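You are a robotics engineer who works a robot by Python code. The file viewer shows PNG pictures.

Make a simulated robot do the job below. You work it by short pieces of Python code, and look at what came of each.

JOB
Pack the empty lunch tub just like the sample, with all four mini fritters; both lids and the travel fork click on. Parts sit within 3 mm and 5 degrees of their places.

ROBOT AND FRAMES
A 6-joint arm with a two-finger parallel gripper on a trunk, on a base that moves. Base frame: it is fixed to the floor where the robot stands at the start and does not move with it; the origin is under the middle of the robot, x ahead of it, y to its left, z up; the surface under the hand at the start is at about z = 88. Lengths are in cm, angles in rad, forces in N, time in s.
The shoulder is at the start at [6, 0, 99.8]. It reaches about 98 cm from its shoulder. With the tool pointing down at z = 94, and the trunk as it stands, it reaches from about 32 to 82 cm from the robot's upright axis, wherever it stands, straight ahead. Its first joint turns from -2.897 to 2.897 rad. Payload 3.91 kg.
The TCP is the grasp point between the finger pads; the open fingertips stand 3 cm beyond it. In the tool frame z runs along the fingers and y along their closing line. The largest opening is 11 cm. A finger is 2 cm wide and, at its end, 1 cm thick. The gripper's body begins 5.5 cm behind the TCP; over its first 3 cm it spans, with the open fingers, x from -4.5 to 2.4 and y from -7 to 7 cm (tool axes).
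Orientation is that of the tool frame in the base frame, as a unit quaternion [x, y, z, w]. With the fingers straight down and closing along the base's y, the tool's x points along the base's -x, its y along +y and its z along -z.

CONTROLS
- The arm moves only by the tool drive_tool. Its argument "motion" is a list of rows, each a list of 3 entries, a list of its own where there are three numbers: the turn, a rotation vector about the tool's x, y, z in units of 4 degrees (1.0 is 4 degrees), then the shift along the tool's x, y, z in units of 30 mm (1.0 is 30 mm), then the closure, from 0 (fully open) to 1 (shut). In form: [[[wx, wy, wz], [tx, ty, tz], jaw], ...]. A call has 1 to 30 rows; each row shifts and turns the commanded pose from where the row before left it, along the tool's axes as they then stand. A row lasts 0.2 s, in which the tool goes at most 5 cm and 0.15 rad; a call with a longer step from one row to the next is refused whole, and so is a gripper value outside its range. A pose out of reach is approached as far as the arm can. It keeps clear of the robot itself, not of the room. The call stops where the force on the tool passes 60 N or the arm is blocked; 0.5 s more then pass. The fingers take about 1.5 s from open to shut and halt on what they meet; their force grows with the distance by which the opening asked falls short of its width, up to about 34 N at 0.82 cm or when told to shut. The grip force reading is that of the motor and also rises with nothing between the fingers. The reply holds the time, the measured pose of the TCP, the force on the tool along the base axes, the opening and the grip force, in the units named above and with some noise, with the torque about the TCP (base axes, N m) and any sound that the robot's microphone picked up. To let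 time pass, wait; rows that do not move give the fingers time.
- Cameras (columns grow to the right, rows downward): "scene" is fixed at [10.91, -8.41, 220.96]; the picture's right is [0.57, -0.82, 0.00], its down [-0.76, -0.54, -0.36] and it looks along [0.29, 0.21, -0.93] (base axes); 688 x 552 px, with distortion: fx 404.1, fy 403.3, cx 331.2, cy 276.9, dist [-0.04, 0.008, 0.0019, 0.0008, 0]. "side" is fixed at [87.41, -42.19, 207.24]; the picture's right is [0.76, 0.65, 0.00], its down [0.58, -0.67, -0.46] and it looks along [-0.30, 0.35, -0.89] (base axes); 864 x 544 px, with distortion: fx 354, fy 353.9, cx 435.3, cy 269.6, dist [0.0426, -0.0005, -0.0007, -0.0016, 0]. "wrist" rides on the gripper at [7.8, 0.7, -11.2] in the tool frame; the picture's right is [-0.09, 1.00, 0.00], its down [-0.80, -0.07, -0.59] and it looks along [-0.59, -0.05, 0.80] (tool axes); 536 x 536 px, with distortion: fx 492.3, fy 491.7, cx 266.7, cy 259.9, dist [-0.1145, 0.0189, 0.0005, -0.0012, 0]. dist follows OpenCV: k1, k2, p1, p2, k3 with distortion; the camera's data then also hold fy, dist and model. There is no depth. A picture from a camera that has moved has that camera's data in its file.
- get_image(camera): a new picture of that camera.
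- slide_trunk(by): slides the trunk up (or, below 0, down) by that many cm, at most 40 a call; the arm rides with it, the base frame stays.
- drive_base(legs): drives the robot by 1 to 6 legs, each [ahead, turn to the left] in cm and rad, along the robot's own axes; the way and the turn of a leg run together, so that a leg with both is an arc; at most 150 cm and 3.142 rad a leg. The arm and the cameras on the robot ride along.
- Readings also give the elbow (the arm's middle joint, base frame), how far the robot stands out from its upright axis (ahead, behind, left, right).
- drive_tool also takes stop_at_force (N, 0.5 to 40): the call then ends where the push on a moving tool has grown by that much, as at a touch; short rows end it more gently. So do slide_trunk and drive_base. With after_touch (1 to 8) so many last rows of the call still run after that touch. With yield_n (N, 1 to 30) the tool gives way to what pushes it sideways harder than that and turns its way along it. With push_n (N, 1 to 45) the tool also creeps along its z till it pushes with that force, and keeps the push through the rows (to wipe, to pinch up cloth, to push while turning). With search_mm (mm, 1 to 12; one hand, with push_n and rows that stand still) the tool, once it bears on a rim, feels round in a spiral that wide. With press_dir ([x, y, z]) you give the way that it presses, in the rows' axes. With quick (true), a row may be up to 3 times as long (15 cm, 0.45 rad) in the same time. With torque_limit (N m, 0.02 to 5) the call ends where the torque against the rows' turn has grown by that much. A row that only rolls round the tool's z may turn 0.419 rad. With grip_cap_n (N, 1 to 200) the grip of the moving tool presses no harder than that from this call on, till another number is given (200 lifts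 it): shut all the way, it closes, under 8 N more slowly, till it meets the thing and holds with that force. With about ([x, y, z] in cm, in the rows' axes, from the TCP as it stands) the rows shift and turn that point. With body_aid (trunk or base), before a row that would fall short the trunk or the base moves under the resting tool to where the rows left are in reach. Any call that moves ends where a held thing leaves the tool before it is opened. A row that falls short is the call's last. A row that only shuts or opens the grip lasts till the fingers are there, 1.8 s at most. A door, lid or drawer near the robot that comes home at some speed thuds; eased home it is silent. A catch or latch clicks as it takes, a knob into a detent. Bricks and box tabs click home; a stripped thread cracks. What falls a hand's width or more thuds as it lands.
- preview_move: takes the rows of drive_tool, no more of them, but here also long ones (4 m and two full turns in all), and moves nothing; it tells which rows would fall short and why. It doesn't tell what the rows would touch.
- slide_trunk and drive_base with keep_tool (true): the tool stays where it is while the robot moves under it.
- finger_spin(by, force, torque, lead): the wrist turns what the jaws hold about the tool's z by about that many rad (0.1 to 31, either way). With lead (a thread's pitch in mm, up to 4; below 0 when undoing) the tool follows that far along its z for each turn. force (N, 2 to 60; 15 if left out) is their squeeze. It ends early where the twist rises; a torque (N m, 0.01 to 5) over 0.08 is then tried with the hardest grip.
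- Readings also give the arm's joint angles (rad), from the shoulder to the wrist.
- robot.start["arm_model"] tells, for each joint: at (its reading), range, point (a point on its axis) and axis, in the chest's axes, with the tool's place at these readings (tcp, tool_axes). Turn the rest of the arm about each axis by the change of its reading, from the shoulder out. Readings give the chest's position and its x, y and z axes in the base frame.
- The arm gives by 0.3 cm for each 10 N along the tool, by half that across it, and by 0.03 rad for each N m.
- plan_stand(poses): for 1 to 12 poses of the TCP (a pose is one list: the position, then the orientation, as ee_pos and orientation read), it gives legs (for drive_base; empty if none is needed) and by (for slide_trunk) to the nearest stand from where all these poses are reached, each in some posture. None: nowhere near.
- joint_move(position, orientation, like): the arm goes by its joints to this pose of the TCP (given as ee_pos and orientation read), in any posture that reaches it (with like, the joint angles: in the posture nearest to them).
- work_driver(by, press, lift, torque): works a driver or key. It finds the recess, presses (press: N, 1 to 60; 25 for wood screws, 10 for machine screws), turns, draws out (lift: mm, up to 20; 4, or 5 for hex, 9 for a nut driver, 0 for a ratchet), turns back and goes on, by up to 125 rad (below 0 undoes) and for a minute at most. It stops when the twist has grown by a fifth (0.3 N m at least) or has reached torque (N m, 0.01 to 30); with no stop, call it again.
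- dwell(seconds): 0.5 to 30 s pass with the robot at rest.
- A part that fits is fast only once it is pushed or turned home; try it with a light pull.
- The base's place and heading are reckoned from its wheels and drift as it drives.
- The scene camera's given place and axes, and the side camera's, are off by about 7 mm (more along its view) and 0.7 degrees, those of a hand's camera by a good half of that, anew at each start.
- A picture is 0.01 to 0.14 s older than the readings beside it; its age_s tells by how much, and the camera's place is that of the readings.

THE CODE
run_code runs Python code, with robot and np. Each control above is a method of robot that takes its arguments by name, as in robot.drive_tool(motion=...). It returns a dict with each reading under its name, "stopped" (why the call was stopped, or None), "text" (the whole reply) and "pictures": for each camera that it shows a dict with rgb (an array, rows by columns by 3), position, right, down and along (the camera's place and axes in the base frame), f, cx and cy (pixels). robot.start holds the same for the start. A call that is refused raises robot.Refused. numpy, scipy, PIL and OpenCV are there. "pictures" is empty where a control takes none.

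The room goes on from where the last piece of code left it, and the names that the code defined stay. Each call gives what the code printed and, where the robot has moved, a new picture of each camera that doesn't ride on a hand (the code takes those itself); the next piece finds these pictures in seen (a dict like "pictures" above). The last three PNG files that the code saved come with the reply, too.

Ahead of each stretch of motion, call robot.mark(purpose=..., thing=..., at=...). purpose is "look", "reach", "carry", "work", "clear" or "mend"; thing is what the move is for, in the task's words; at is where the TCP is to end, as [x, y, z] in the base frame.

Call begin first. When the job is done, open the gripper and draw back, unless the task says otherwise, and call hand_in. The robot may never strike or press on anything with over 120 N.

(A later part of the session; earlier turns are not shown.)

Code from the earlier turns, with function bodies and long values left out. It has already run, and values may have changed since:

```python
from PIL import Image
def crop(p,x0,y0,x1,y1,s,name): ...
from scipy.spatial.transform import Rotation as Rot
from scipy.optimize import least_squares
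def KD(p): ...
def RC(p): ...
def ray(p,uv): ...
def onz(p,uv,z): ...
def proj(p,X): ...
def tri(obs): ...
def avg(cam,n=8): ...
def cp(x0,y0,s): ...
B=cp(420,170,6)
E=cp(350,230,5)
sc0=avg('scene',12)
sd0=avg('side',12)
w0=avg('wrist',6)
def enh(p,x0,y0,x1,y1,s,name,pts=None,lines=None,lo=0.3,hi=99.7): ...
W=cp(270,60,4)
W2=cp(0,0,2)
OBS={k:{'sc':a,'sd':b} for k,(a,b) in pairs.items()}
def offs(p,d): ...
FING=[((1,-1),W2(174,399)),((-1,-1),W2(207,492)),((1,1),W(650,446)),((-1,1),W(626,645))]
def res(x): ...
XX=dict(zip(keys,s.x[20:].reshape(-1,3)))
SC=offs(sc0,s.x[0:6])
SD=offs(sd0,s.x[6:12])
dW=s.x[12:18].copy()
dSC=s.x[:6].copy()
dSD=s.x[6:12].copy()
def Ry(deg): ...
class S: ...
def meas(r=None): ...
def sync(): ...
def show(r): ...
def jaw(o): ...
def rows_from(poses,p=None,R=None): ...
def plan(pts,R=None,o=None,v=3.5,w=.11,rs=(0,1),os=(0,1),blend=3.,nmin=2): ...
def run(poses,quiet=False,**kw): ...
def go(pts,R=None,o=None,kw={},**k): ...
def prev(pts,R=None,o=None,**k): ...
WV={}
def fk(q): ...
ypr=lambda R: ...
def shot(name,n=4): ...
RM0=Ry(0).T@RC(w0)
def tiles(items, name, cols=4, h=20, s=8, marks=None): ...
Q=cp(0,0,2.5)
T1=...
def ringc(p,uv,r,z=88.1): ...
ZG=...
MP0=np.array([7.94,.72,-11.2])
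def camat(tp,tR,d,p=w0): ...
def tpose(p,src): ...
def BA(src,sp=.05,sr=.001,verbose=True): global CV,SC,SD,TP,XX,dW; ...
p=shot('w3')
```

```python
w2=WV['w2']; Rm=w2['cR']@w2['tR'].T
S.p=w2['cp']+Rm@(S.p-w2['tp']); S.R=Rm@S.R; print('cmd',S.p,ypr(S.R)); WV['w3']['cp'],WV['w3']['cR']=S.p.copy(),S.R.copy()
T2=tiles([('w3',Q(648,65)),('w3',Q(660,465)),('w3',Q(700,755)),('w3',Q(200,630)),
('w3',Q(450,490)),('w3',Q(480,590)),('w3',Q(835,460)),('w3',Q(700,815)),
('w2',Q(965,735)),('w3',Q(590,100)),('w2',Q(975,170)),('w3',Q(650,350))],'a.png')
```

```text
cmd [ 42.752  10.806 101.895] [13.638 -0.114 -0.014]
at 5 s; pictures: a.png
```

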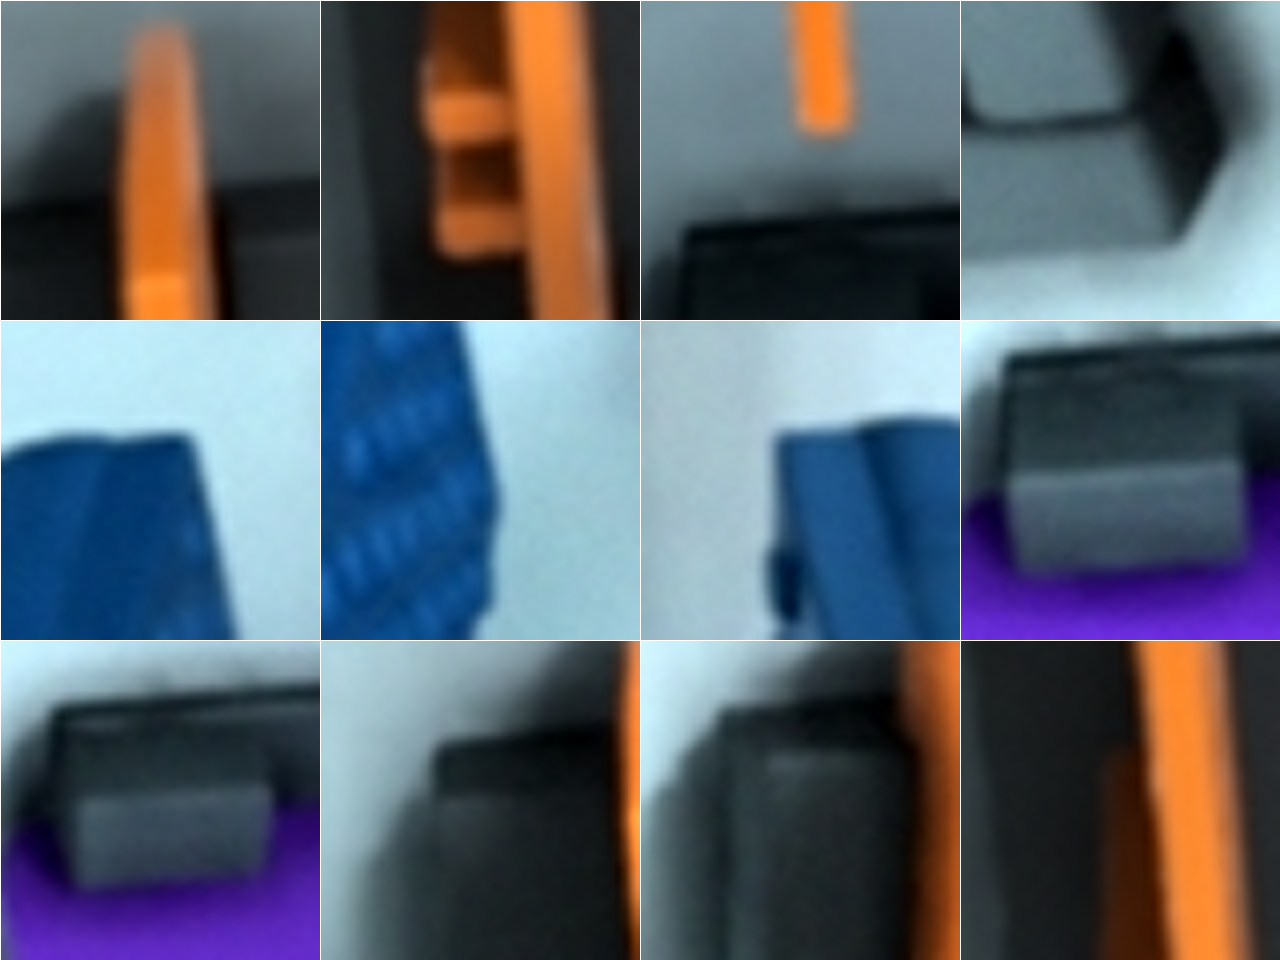

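```python
OBS['or_f']['w3']=T2(168,273); OBS['or_b']['w3']=T2(825,136); OBS['or_rib']['w3']=T2(476,174); OBS['fr_bl']['w3']=T2(1178,243)
del OBS['or_f']['sd'],OBS['or_b']['sd']
OBS['ps0']={'w3':T2(1003,355),'w2':T2(52,708)}
OBS['ps1']={'w3':T2(1243,459),'w2':T2(272,783)}
OBS['ps2']={'w3':T2(1017,575),'w2':T2(76,890)}
OBS['os0']={'w3':T2(433,745),'w2':T2(720,711)}
OBS['or_fb']={'w3':T2(160,24),'w2':T1(68,1005)}
FING=FING[:4]+[((1,-4.52/11),T2(190,433)),((1,4.52/11),T2(777,435)),((-1,-4.52/11),T2(499,500))]
BA('fk',verbose=['or_f','or_b']);BA('cam',verbose=[k for k in OBS if 'w3' in OBS[k]])
tp,tR=TP['w3']; print(tp,ypr(tR))
for k in ['or_f','or_b','or_rib','or_fb']: print(k,tR.T@(XX[k]-tp))
d=XX['or_b']-XX['or_f']; print(np.degrees(np.arctan2(d[1],d[0])),np.linalg.norm(d))
print('thick',np.linalg.norm(onz(CV['w3'],T2(515,120),93.65)-onz(CV['w3'],T2(591,114),93.65)))
print('gap',np.linalg.norm(onz(CV['w1'],T1(146,240),93)-onz(CV['w1'],T1(200,236),93)))
```

```text
fk cost 43.88911029639888 dW [-0.002  0.003  0.006  0.145 -0.417  0.259] [0.924 2.99 ] mount [  8.108   0.881 -10.744]
[[ 0.001  0.004 -0.031  0.012 -0.008  0.019]
 [ 0.016 -0.003  0.032  0.015  0.005 -0.005]
 [ 0.     0.003 -0.039 -0.045  0.008 -0.011]
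 [ 0.004 -0.008  0.014  0.007 -0.008 -0.   ]]
or_b [50.977 13.032 93.602] {'sc': [0.2, -0.0], 'w2': [-0.2, 0.0], 'w3': [0.2, -0.1]}
or_f [38.693 10.137 93.585] {'w2': [0.2, -0.1], 'w3': [-0.2, 0.1]}
cam cost 46.51325168092014 dW [-0.001  0.002  0.004  0.173 -0.4    0.259] [0.924 2.989] mount [  8.093   0.908 -10.754]
[[ 0.01   0.01  -0.018 -0.002  0.01   0.023]
 [ 0.016  0.001  0.022  0.002 -0.009  0.001]
 [-0.036 -0.009 -0.037  0.031 -0.069 -0.086]
 [ 0.022 -0.006  0.016 -0.032  0.057  0.029]]
or_b [50.885 12.921 93.631] {'sc': [0.2, 0.0], 'w2': [-0.2, -0.2], 'w3': [0.2, 0.1]}
fr_bl [53.733  1.479 88.921] {'sc': [0.4, 0.4], 'sd': [-0.5, -0.1], 'w2': [0.1, 0.5], 'w3': [0.1, -0.2]}
or_f [38.642 10.046 93.617] {'w2': [0.2, 0.0], 'w3': [-0.1, -0.0]}
or_rib [44.847 11.047 93.342] {'sd': [0.0, -0.1], 'w2': [-0.0, -0.0], 'sc': [-0.3, -0.8], 'w3': [-0.1, -0.0]}
ps0 [57.157 12.902 87.776] {'w3': [0.1, 0.2], 'w2': [-0.1, -0.2]}
ps1 [56.777 14.838 89.135] {'w3': [0.0, 0.0], 'w2': [-0.0, -0.0]}
ps2 [58.249 13.178 89.29 ] {'w3': [0.1, 0.3], 'w2': [-0.1, -0.4]}
os0 [39.746  8.733 87.932] {'w3': [0.0, -0.0], 'w2': [-0.0, 0.0]}
or_fb [38.338  9.926 88.786] {'w3': [0.0, -0.2], 'w2': [-0.1, 0.3]}
[ 42.713  10.64  101.78 ] [13.419 -0.37  -0.103]
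or_f [4.15  0.382 8.136]
or_b [-8.426  0.337  8.203]
or_rib [-2.116 -0.084  8.452]
or_fb [ 4.505  0.344 12.965]
13.213301926849269 12.576913102116414
thick 0.4076754058049224
gap 0.402280998701115
at 5 s; pictures: none, as the robot has not moved
```

```python
BA('fk',verbose=['ribF1','ribF2','ribE1','ribE2','ring'])
def fkp(r=None):
    a,b=fk((r or S.last)['joint angles']); return a+[0,0,99.78],b
def cam(name):
    p=WV[name]; return camat(*tpose(p,'fk'),dW,p)
def grip(o,n=1,**kw): return run([(S.p,S.R,o)]*n,**kw)
r=go([[42.79,11.1,98],[42.79,11.1,94.3]],Ry(13.35),o=2.5,v=2.5)
print(fkp()[0],ypr(fkp()[1]))
r=grip(0)
print(fkp()[0],ypr(fkp()[1]))
p=shot('w4'); enh(p,0,0,536,400,2,'a.png')
```

```text
fk cost 43.88911029752417 dW [-0.002  0.003  0.006  0.145 -0.417  0.259] [0.924 2.99 ] mount [  8.108   0.881 -10.744]
[[ 0.001  0.004 -0.031  0.012 -0.008  0.019]
 [ 0.016 -0.003  0.032  0.015  0.005 -0.005]
 [ 0.     0.003 -0.039 -0.045  0.008 -0.011]
 [ 0.004 -0.008  0.014  0.007 -0.008 -0.   ]]
ring [ 45.268 -13.937  88.408] {'sc': [0.1, -0.1], 'sd': [0.2, -0.2], 'w0': [-0.1, -0.0], 'w1': [-0.0, -0.0]}
ribF1 [ 41.743 -11.877  92.968] {'w0': [0.2, 0.4], 'w1': [-0.5, -0.4], 'w2': [0.3, 0.0]}
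ribF2 [ 41.608 -11.18   92.956] {'w0': [0.3, 0.8], 'w1': [-0.3, -0.2], 'w2': [0.1, -0.2]}
ribE1 [ 50.266 -21.32   92.967] {'w0': [-0.1, -0.9], 'w1': [-0.0, 0.4]}
ribE2 [ 50.968 -21.173  92.954] {'w0': [0.2, 0.1], 'w1': [-0.2, -0.1]}
t 6.3 p [42.78 11.04 94.23] ypr [13.44 -0.11 -0.01] F [0.4, -0.6, 0.2] T [0.04, 0.02, 0.01] open 2.52 gf 0.0 stop None | err [-0.01 -0.06 -0.07]
    joints allow a turn about the tool's z of [2.967, -2.967]
[42.689 11.061 94.322] [13.464 -0.212  0.008]
t 7.1 p [42.77 11.06 94.2 ] ypr [13.44  0.    0.  ] F [1.0, 0.4, -1.0] T [0.04, -0.01, 0.0] open 0.21 gf 34.3 stop None | err [-0.02 -0.04 -0.1 ]
    mean force [0.04, 0.06, 0.19]
    joints allow a turn about the tool's z of [2.967, -2.967]
[42.709 11.117 94.292] [13.489  0.012 -0.085]
w4 mount [  7.998   0.78  -11.33 ] cam ypr [13.364 -0.003 -0.181]
at 7 s; pictures: scene, side, a.png
```

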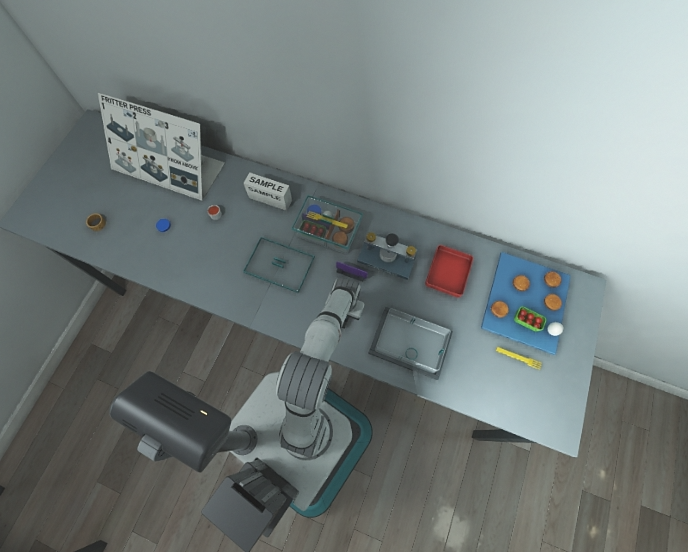

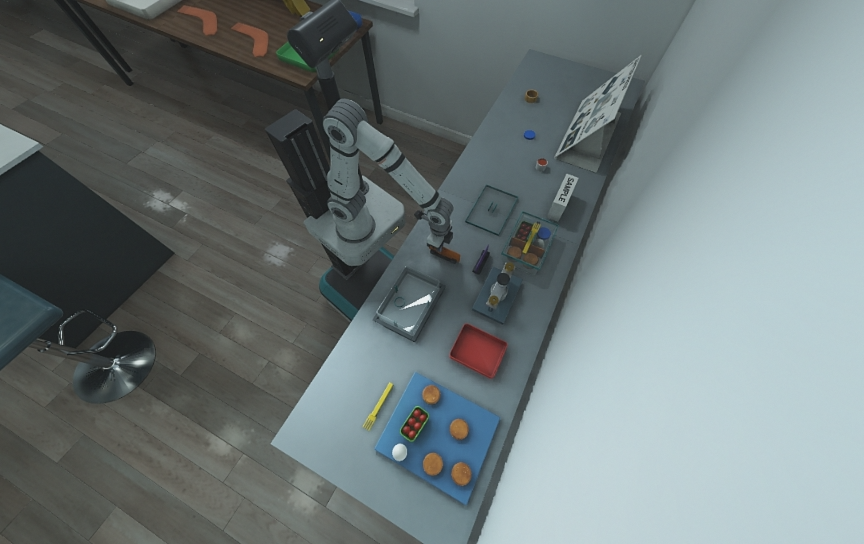

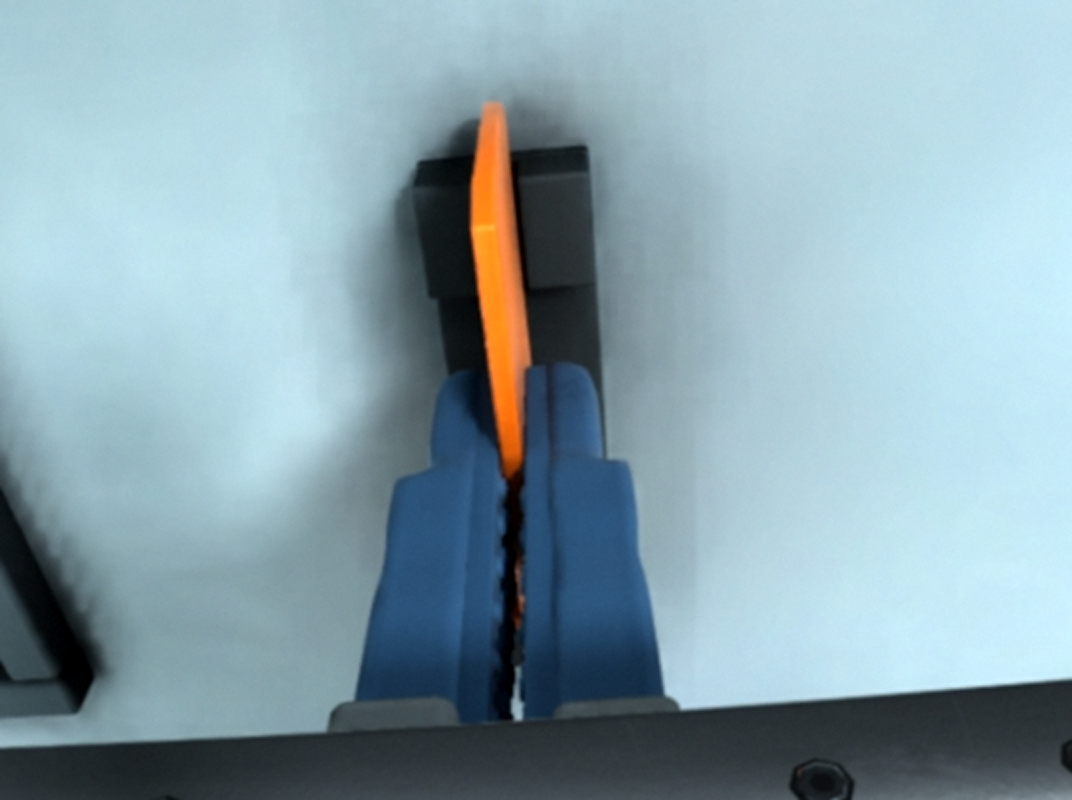

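```python
c4=cam('w4'); print([ (k,proj(c4,XX[k])*2+.5) for k in ['or_f','or_fb','os0','fr_bl']])
rF=(XX['ribF1']+XX['ribF2'])/2; rB=(onz(CV['w1'],T1(465,226),rF[2])+onz(CV['w1'],T1(541,221),rF[2]))/2
d=rB-rF; yawT=np.degrees(np.arctan2(d[1],d[0])); print(rF,rB,yawT)
tp,tR=fkp(); INH={k:tR.T@(XX[k]-tp) for k in ['or_f','or_b','or_fb']}; print(INH)
off=-(INH['or_f'][0]+INH['or_b'][0])/2
tg=(rF+rB)/2-off*d/np.linalg.norm(d); print(tg)
robot.mark(purpose='carry',thing='orange divider',at=[tg[0],tg[1],94])
r=go([[42.79,11.1,102.5],[tg[0],tg[1],102.5],[tg[0],tg[1],100.2]],Ry(yawT),blend=3.5,v=3)
print(fkp()[0],ypr(fkp()[1]))
p=shot('w5'); enh(p,0,0,536,400,2.5,'a.png')
```

```text
[('or_f', array([482.378, 220.187])), ('or_fb', array([489.984,  97.486])), ('os0', array([413.028, 159.046])), ('fr_bl', array([ 73.682, 710.35 ]))]
[ 41.676 -11.529  92.962] [54.164 -8.519 92.962] 13.550767916223956
{'or_f': array([ 4.133, -0.015,  0.708]), 'or_b': array([-8.488, -0.066,  0.689]), 'or_fb': array([ 4.45 , -0.035,  5.586])}
[ 45.803 -10.534  92.962]
t 9.9 p [ 45.64 -10.54 100.27] ypr [13.44  0.11  0.01] F [0.4, -0.2, -0.8] T [-0.02, 0.01, 0.0] open 0.21 gf 34.1 stop None | err [-0.16 -0.01  0.07]
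    joints allow a turn about the tool's z of [3.491, -2.443]
[ 45.692 -10.516 100.224] [13.473  0.061 -0.078]
w5 mount [  7.958   0.696 -11.104] cam ypr [13.346 -0.065 -0.149]
at 10 s; pictures: scene, side, a.png
```

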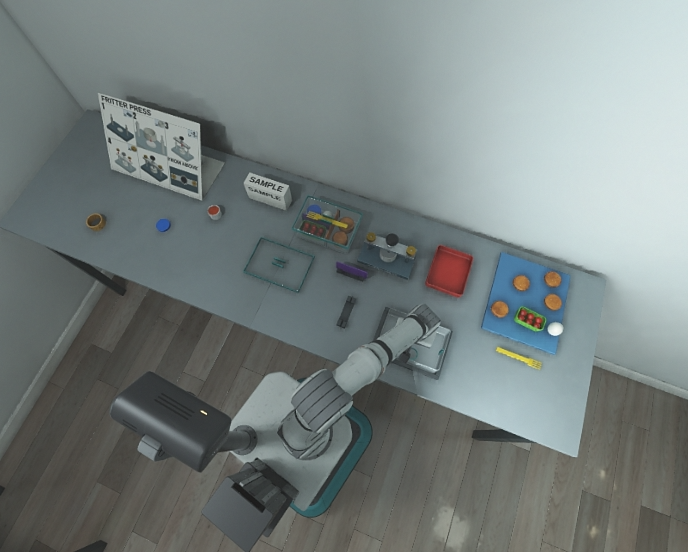

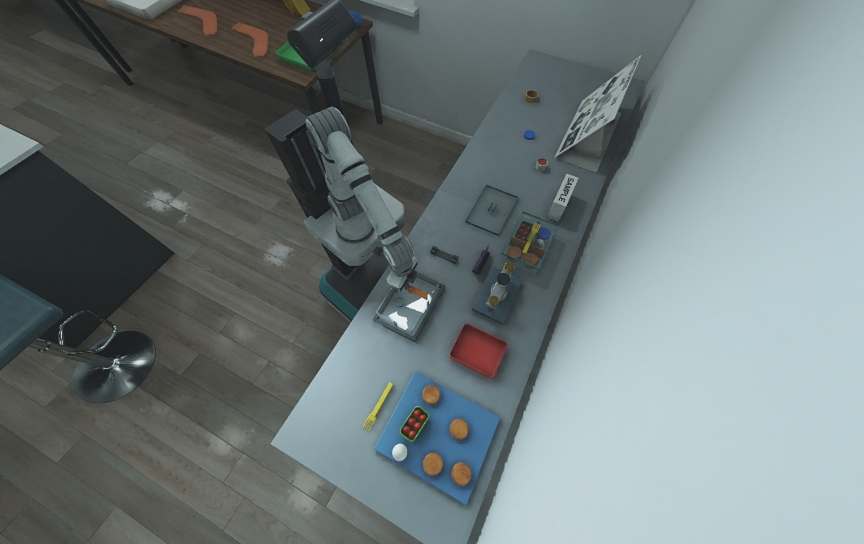

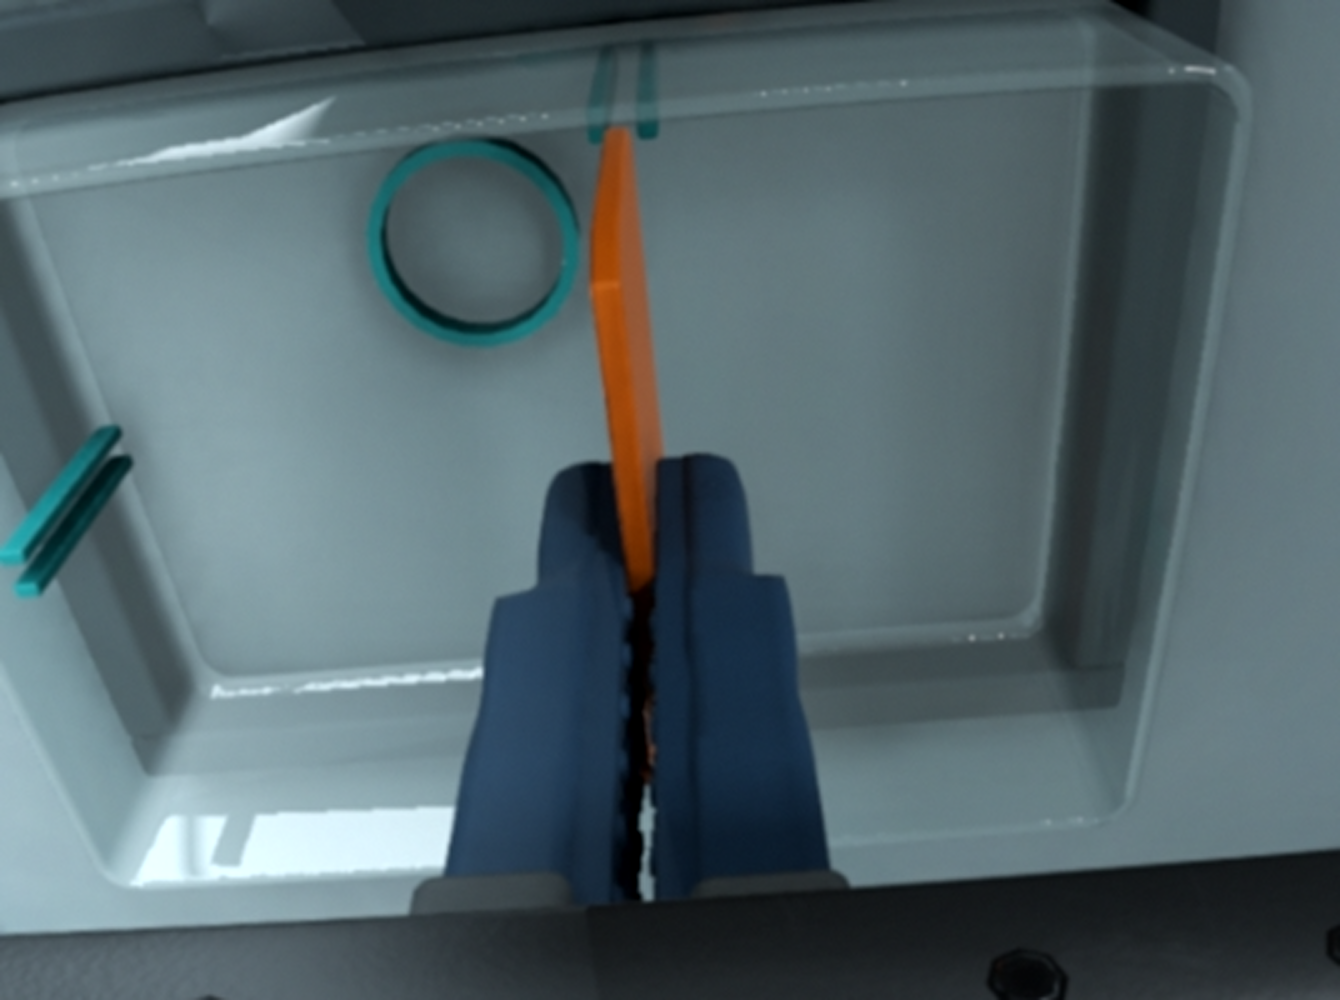

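```python
c5=cam('w5'); print([ (k,(proj(c5,XX[k])+.5)*2.5-.5) for k in ['ribF1','ribF2','ribE1','ribE2','ring']])
T3=tiles([('w5',Q(622,115)),('w5',Q(30,570)),('w5',Q(115,450)),('w5',Q(605,275)),('w4',W2(492,115)),('w4',W2(484,220)),('w4',W2(420,175)),('w4',W2(70,700))],'a.png')
```

```text
[('ribF1', array([593.239, 118.448])), ('ribF2', array([643.797, 115.599])), ('ribE1', array([  9.827, 551.448])), ('ribE2', array([ 24.385, 584.785])), ('ring', array([472.287, 239.735]))]
at 10 s; pictures: a.png
```

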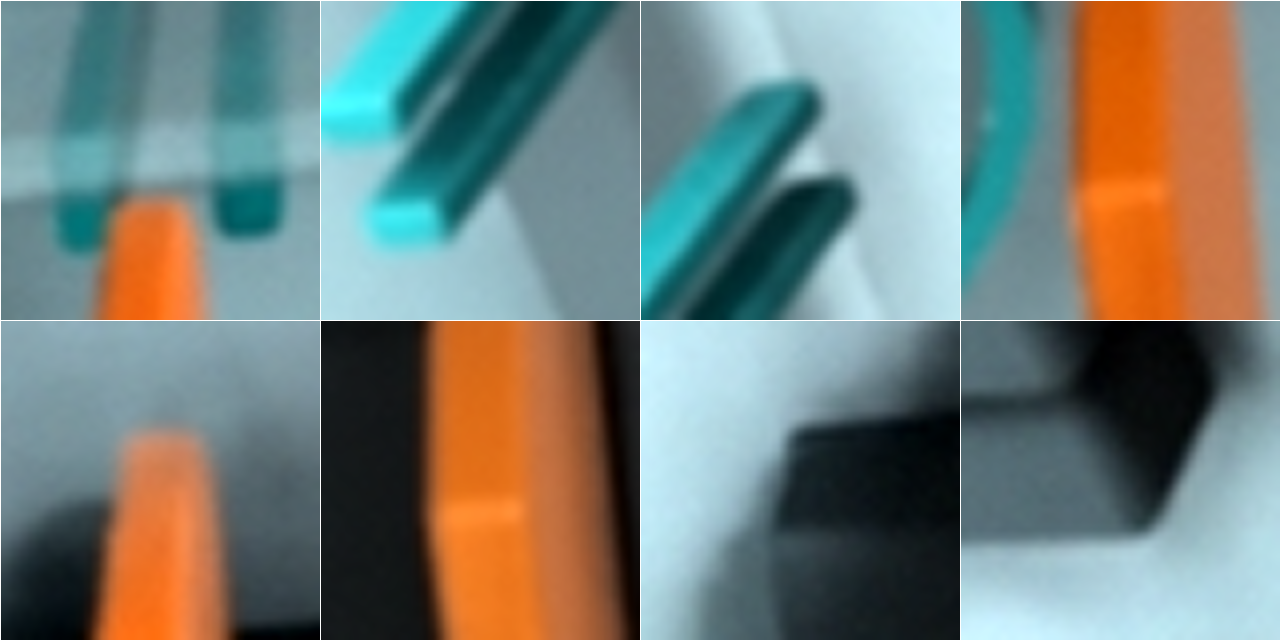

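```python
CH0=np.array(robot.start['chest position'])
def fkp(r=None):
    r=r or S.last; a,b=fk(r['joint angles']); A_=np.array(r['chest axes']).T; u,_,vt=np.linalg.svd(A_); A_=u@vt
    return A_@a+np.array(r['chest position'])-CH0+[0,0,99.78],A_@b
def sync(): S.p,S.R=fkp()
def show(r):
    p,R=fkp(r)
    print('t',r['clock'],'fk',p.round(2),'ypr',ypr(R).round(2),'meas',r['ee_pos'],'F',r['ft_force'],'T',r['torque'],'open',r['opening'],'gf',r['grasp_force'],'stop',r['stopped'],'| err',(p-S.p).round(2))
    for k in r:
        if k not in robot.start and k!='pictures' and not k.startswith('joints allow'): print('   ',k,r[k])
OBS['or_f']['w4']=T3(475,510); OBS['os0']['w4']=T3(790,431); OBS['fr_bl']['w4']=T3(1150,536)
OBS['ribF1']['w5']=T3(86,194); OBS['ribF2']['w5']=T3(248,180); OBS['ribE1']['w5']=T3(358,118); OBS['ribE2']['w5']=T3(405,224); OBS['ring']['w5']=ringc(WV['w5'],Q(473,242),40,88.4)
r=go([[tg[0],tg[1],93.5]],v=.6,kw=dict(stop_at_force=6))
p=shot('w6'); enh(p,0,0,536,400,2,'a.png')
```

```text
ring [ 45.362 -14.007   1.817] 1775
t 13.3 fk [ 45.73 -10.52  94.33] ypr [13.49 -0.05 -0.12] meas [45.73, -10.55, 94.39] F [0.4, -0.4, 1.7] T [-0.01, 0.02, 0.01] open 0.21 gf 33.9 stop stopped in row 13: the force on the tool changed by as much as was asked; the commanded pose now lies on the row's line, as far along as the tool got | err [-0.07  0.02  0.83]
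    stopped in row 13 the force on the tool changed by as much as was asked; the commanded pose now lies on the row's line, as far along as the tool got
w6 mount [  7.921   0.669 -11.03 ] cam ypr [13.323 -0.049 -0.078]
at 13 s; pictures: scene, side, a.png
```

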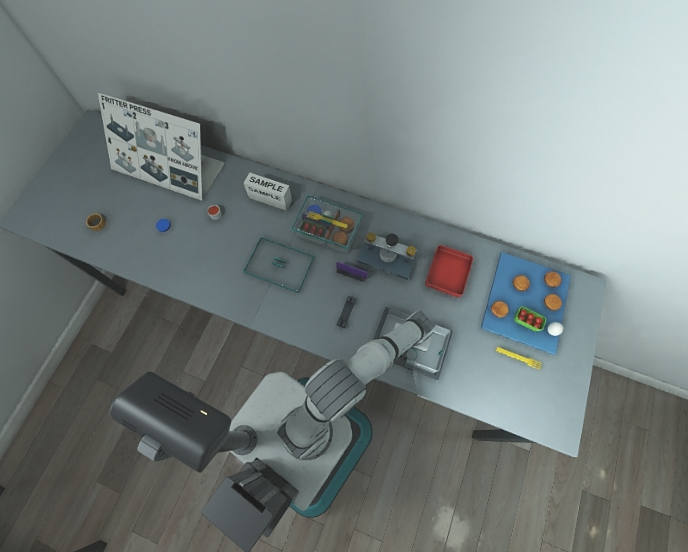

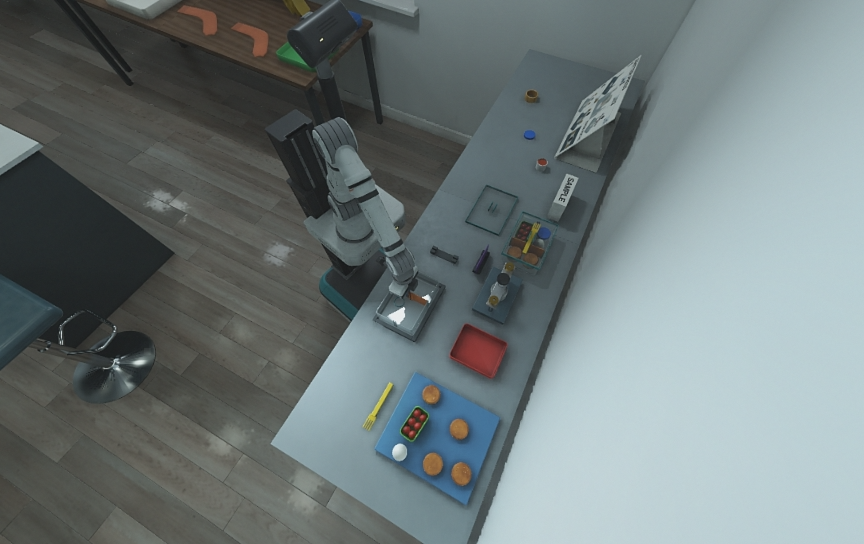

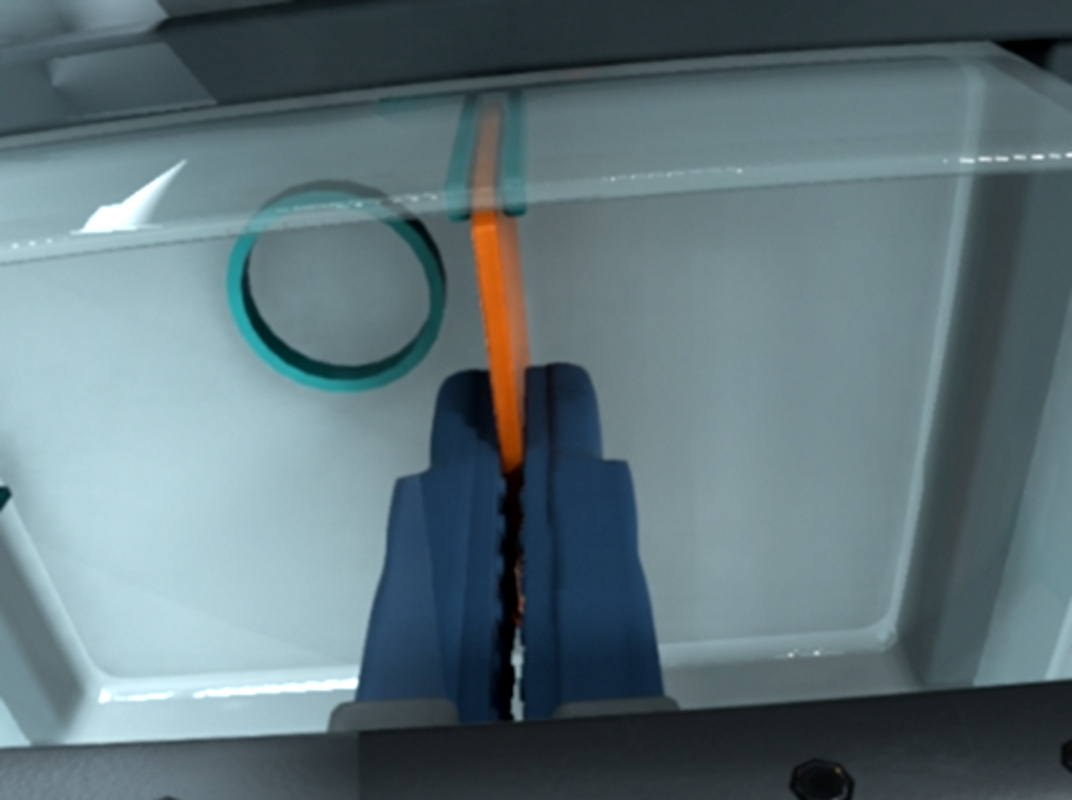

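```python
print(S.last['text'])
S.p=np.array([tg[0],tg[1],fkp()[0][2]]); S.R=Ry(yawT)
OBS['ring']['w6']=ringc(WV['w6'],W2(335,290),50,88.4)
OBS['ribE1b']={'w1':T1(803,410),'w5':T3(785,83),'w0':W(236,637)}
BA('fk',verbose=['ribF1','ribF2','ribE1','ribE2','ring','ribE1b','or_f','fr_bl','os0'])
def zon(c,uv,xy):
    d=ray(c,uv);o=c['position']; t=np.dot(np.array(xy)[:2]-o[:2],d[:2])/np.dot(d[:2],d[:2]); return o+t*d
ev=np.array([np.cos(np.radians(yawT)),np.sin(np.radians(yawT)),0]);eu=np.array([-ev[1],ev[0],0]);ez=np.array([0,0,1.])
print('orange rib bottom',zon(CV['w2'],T1(1092,1055),XX['or_rib']-.5*ev-.25*eu))
print('rib B bottom',zon(CV['w1'],T1(485,441),rB-.25*ev))
print('rim corner',tri([(CV['w1'],Q(1090,158)),(CV['w2'],Q(392,120)),(CV['w5'],Q(1235,80))]))
print('rim corner',tri([(CV['w1'],Q(1050,625)),(CV['w2'],Q(505,670)),(CV['w3'],Q(40,752)),(CV['w5'],Q(1123,815))]))
print('rim corner',tri([(CV['w1'],Q(370,681)),(CV['w0'],W(330,1037)),(CV['w5'],Q(115,879))]))
print('rim corner',tri([(CV['w1'],Q(239,238)),(CV['w0'],W(178,545))]))
T4=tiles([('w6',W2(484,220)),('w5',W2(484,220)),('w6',W2(492,115)),('w6',W2(510,470)),('w5',W2(510,470)),('w4',W2(510,470))],'a.png',cols=3)
enh(seen['side'],368,260,453,347,10,'c.png',hi=85)
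```

```text
clock: 13.3
ee_pos: [45.73, -10.55, 94.39]
orientation: [-0.117, 0.993, 0.0, 0.0]
ft_force: [0.4, -0.4, 1.7]
torque: [-0.01, 0.02, 0.01]
opening: 0.21
grasp_force: 33.9
joint angles: [0.258, 0.211, 0.0, 2.138, -0.002, 0.791, -0.492]
elbow: [17.65, -3.28, 138.34]
joints allow a turn about the tool's z of: [3.491, -2.443]
trunk travel left (down, up): [-42.3, 18.7]
robot x, y, heading: [-0.18, 0.33, 0.001]
stands out: [51.2, 26.0, 26.3, 26.3]
chest position: [-0.07, 0.03, 99.91]
chest axes: [[1.0, 0.0001, 0.0], [-0.0001, 1.0, 0.0], [0.0, 0.0, 1.0]]
stopped in row 13: the force on the tool changed by as much as was asked; the commanded pose now lies on the row's line, as far along as the tool got
ring [ 45.284 -14.04    1.805] 1947
fk cost 47.940990334655126 dW [-0.004  0.004  0.006  0.128 -0.449  0.256] [0.925 2.991] mount [  8.137   0.866 -10.728]
[[ 0.004  0.008 -0.036  0.011 -0.006  0.016]
 [ 0.012 -0.009  0.039  0.023  0.008  0.004]
 [-0.002  0.001 -0.025 -0.032  0.013 -0.006]
 [ 0.019 -0.013  0.028  0.028  0.005  0.011]
 [-0.009 -0.002 -0.024 -0.021 -0.021 -0.009]
 [-0.002  0.012 -0.001 -0.038 -0.028 -0.021]
 [ 0.002 -0.003  0.001  0.022  0.024  0.006]]
fr_bl [53.859  1.623 88.912] {'sc': [0.3, 0.4], 'sd': [-0.4, -0.1], 'w2': [0.3, 0.6], 'w3': [0.3, 0.1], 'w4': [-0.3, -0.2]}
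ring [ 45.308 -13.924  88.46 ] {'sc': [0.1, -0.1], 'sd': [0.1, -0.2], 'w0': [-0.1, 0.1], 'w1': [-0.2, -0.0], 'w5': [0.0, -0.2], 'w6': [0.1, 0.1]}
ribF1 [ 41.786 -11.849  92.982] {'w0': [0.3, 0.5], 'w1': [-0.3, -0.4], 'w2': [0.3, 0.1], 'w5': [-0.1, -0.1]}
ribF2 [ 41.637 -11.153  92.97 ] {'w0': [0.4, 0.7], 'w1': [-0.2, -0.3], 'w2': [0.1, -0.3], 'w5': [-0.1, 0.1]}
ribE1 [ 50.308 -21.3    92.989] {'w0': [-0.1, -0.9], 'w1': [-0.1, 0.4], 'w5': [0.1, -0.0]}
ribE2 [ 51.011 -21.153  92.975] {'w0': [0.2, 0.1], 'w1': [-0.2, -0.1], 'w5': [0.0, 0.0]}
or_f [38.713 10.127 93.667] {'w2': [0.2, 0.1], 'w3': [-0.9, 0.1], 'w4': [0.2, -0.1]}
os0 [39.86   8.883 87.742] {'w3': [0.4, -0.1], 'w2': [-0.1, -0.4], 'w4': [-0.2, 0.3]}
ribE1b [ 50.189 -21.299  88.081] {'w1': [0.2, 0.2], 'w5': [-0.1, -0.1], 'w0': [-0.1, -0.1]}
orange rib bottom [44.509 10.823 88.535]
rib B bottom [53.914 -8.552 88.191]
rim corner (array([39.604, -3.551, 94.067]), [[-0.1, 0.1], [-0.1, -1.0], [0.0, 1.4]])
rim corner (array([52.463, -0.45 , 94.31 ]), [[-0.3, 1.1], [0.5, -1.3], [-0.4, -0.3], [0.2, 0.4]])
rim corner (array([ 57.218, -19.894,  94.072]), [[-1.0, -0.1], [0.4, 0.2], [0.9, -0.4]])
rim corner (array([ 44.162, -22.935,  94.25 ]), [[-0.1, 0.2], [0.1, -0.2]])
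at 13 s; pictures: a.png, c.png
```

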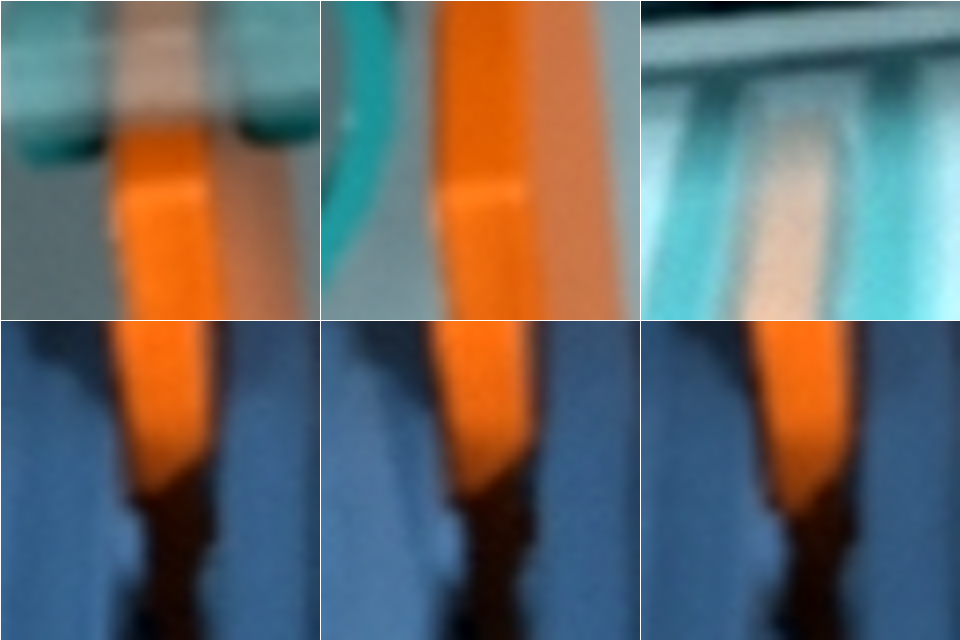

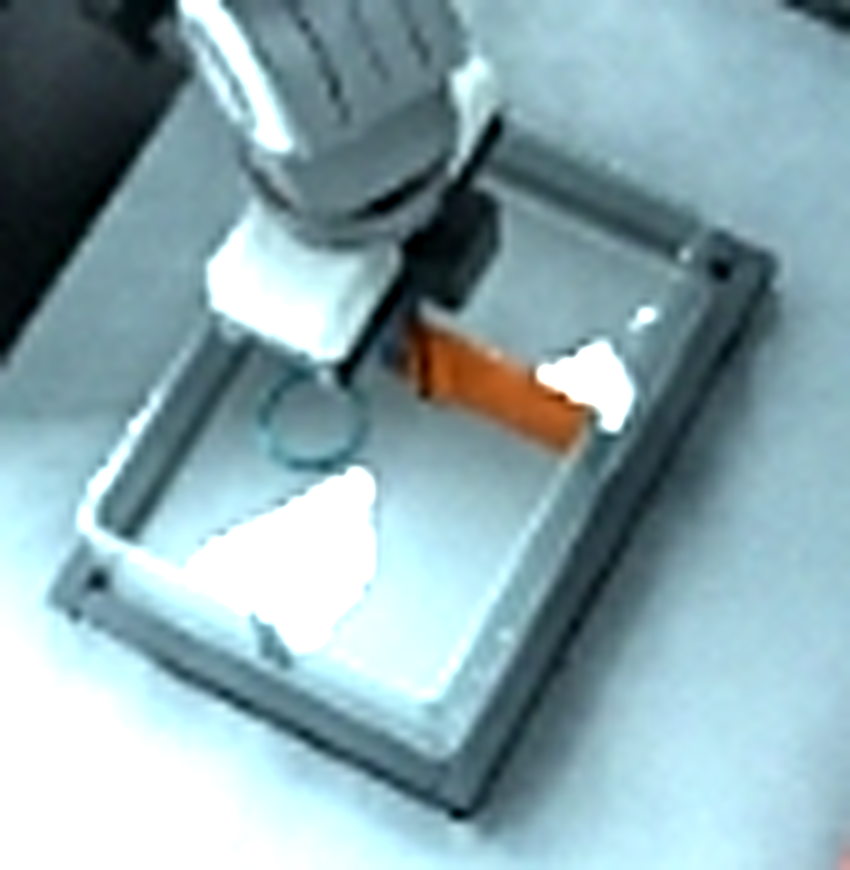

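```python
robot.mark(purpose='clear',thing='orange divider',at=[tg[0],tg[1],101])
r=grip(2.5)
r=go([[tg[0],tg[1],101.5]],o=4.5)
p=shot('w7'); enh(p,0,0,536,400,2.5,'a.png')
robot.mark(purpose='reach',thing='purple divider',at=[58.2,17,94.3])
r=go([[50,-1,104],[58.2,16.9,104],[58.2,16.9,102]],Ry(103.5),w=.13)
p=shot('w8'); enh(p,0,0,536,400,2.5,'b.png')
```

```text
t 14.0 fk [ 45.73 -10.51  94.24] ypr [13.49  0.06 -0.07] meas [45.73, -10.55, 94.36] F [-0.1, 0.9, -0.8] T [-0.01, 0.01, 0.04] open 2.5 gf 0.0 stop None | err [-0.07  0.02 -0.09]
    mean force [0.05, -0.07, 0.13]
t 15.3 fk [ 45.74 -10.53 101.49] ypr [13.48 -0.03 -0.13] meas [45.64, -10.5, 101.43] F [0.0, 0.3, -0.3] T [0.02, -0.01, -0.03] open 4.5 gf 0.0 stop None | err [-0.07  0.   -0.01]
w7 mount [  7.94    0.592 -11.26 ] cam ypr [13.482  0.03  -0.108]
t 18.5 fk [ 58.05  17.02 102.13] ypr [103.6    0.01   0.08] meas [58.13, 16.99, 102.11] F [0.4, 1.7, 0.1] T [-0.03, 0.03, -0.01] open 4.5 gf 0.0 stop None | err [-0.15  0.12  0.13]
w8 mount [  7.786   0.931 -11.191] cam ypr [103.632  -0.019   0.015]
at 18 s; pictures: scene, side, a.png, b.png
```

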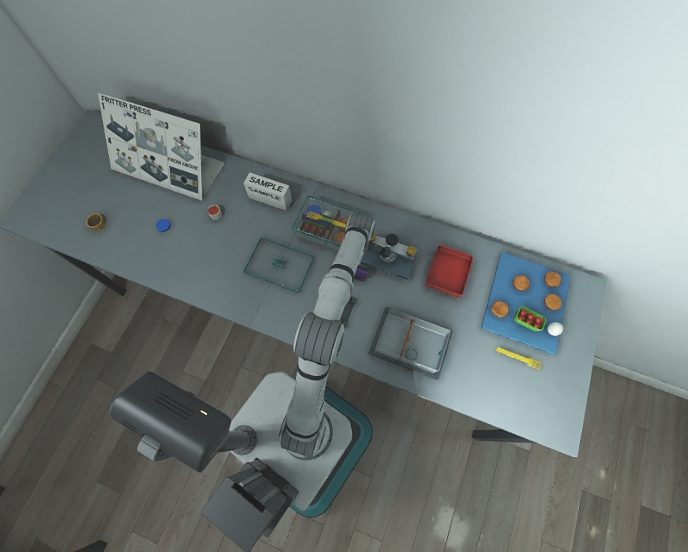

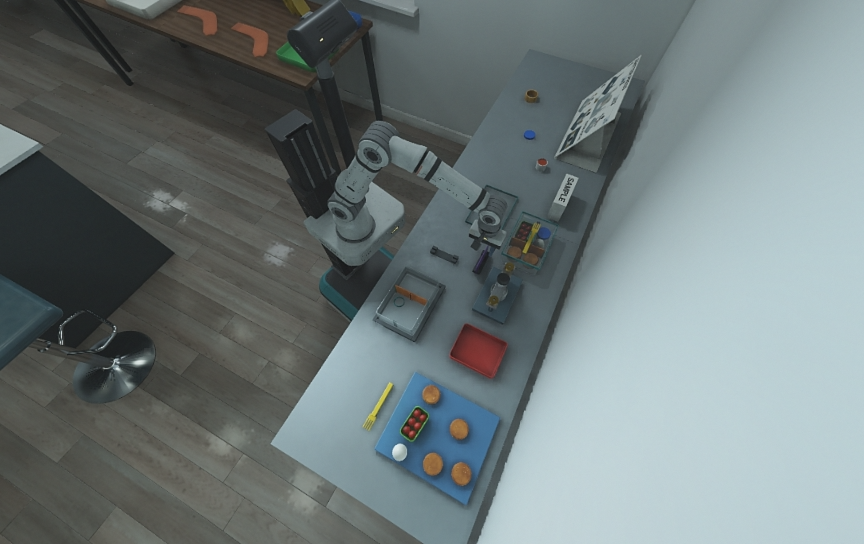

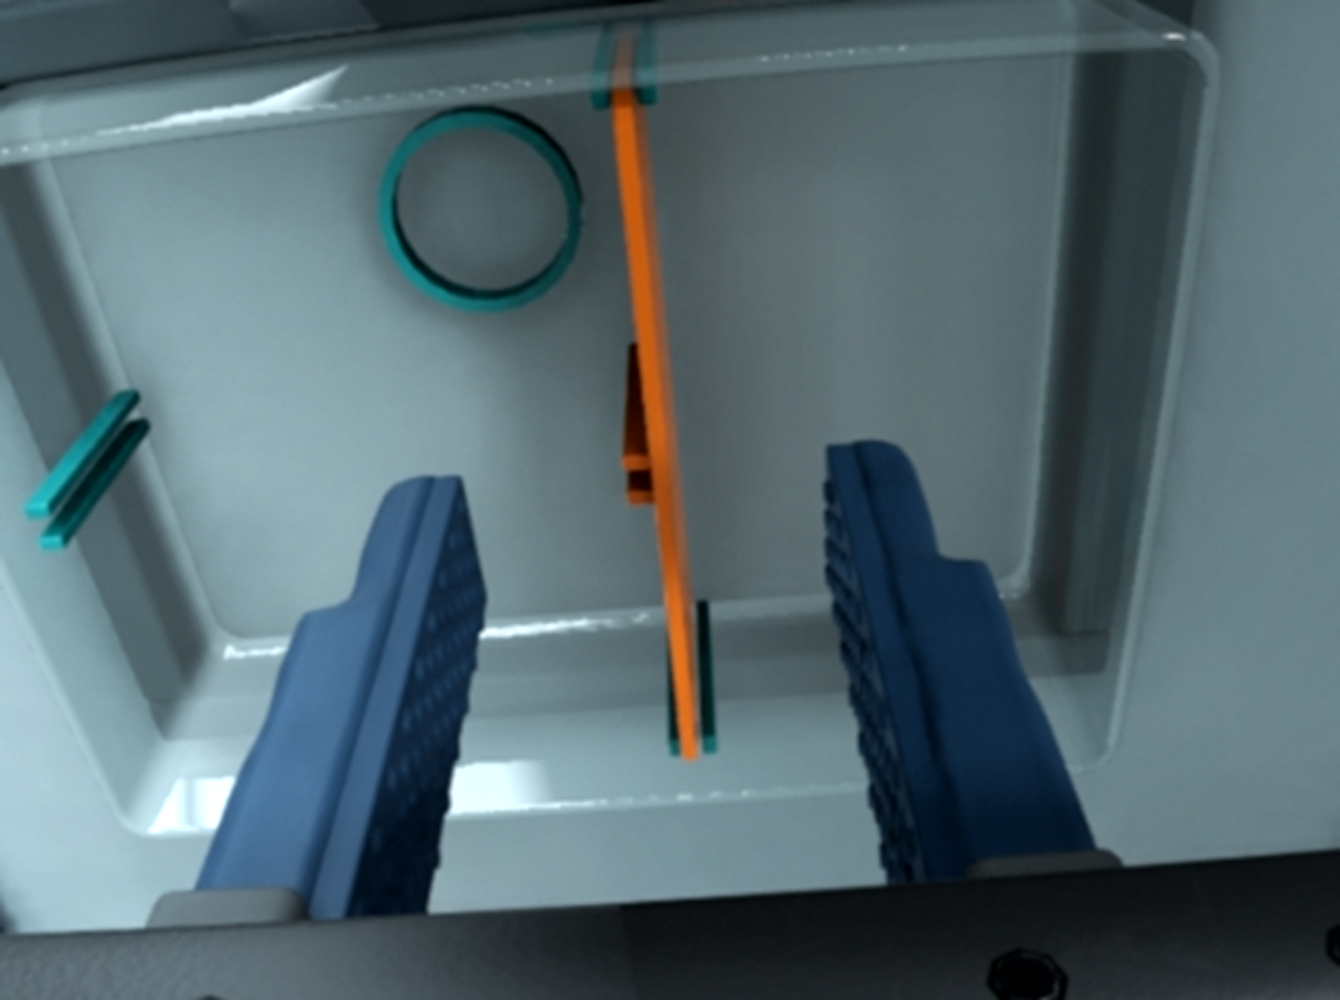

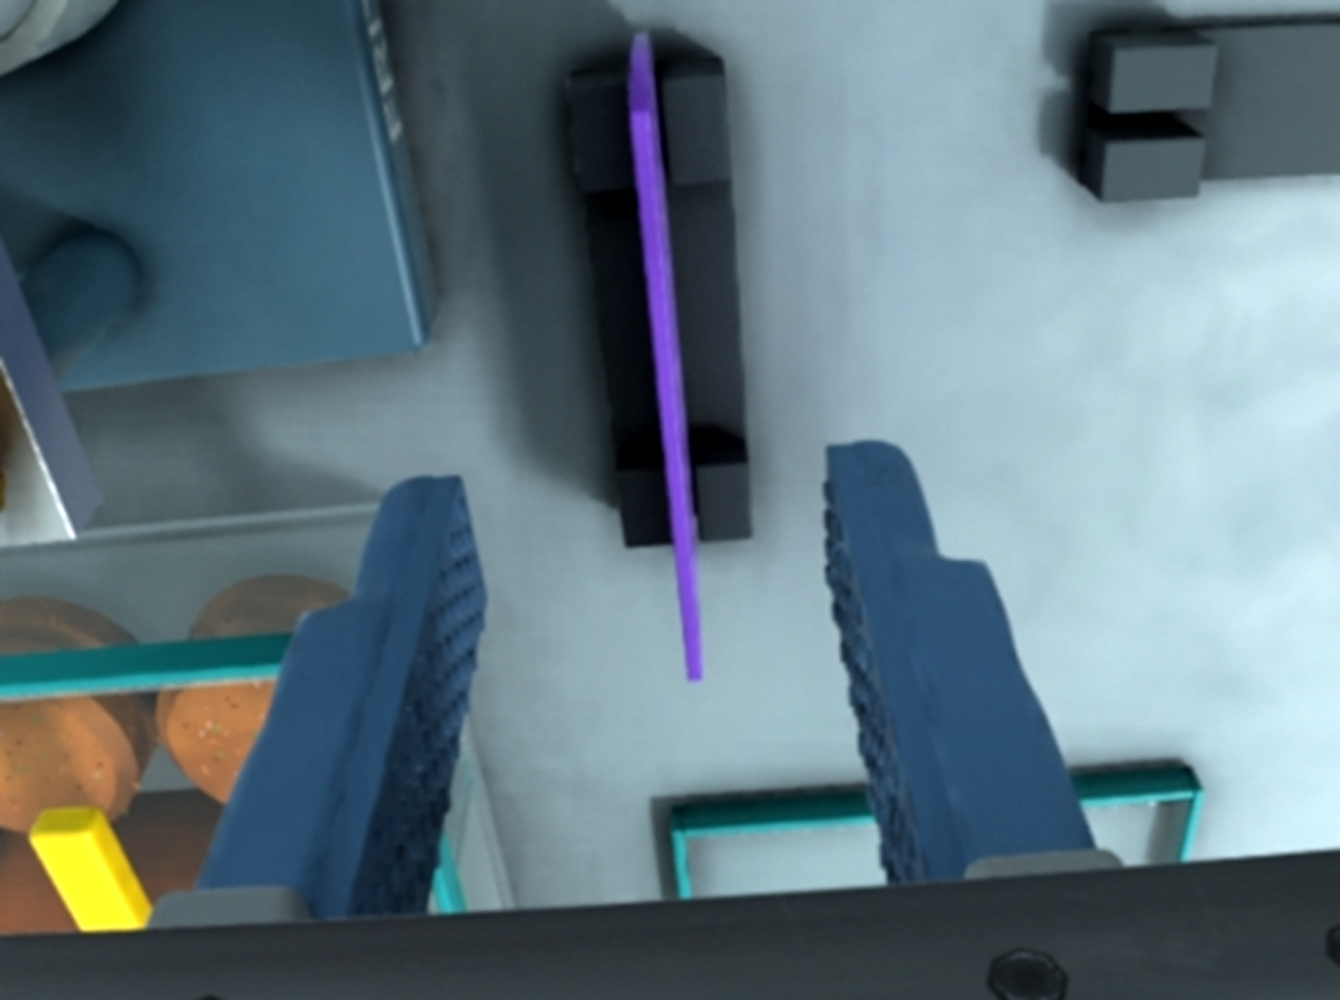

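```python
T5=tiles([('w8',Q(640,75)),('w8',Q(690,670)),('w8',Q(705,80)),('w8',Q(705,180)),
('w8',Q(690,825)),('w8',Q(1180,785)),('w8',Q(65,830)),('w8',Q(1110,175)),
('w3',Q(735,555)),('w7',Q(645,480)),('w7',Q(690,740)),('w7',Q(625,85)),('w7',Q(45,525)),('w2',Q(945,850)),('w8',Q(1110,85)),('w3',Q(655,560))],'a.png')
```

```text
at 18 s; pictures: a.png
```

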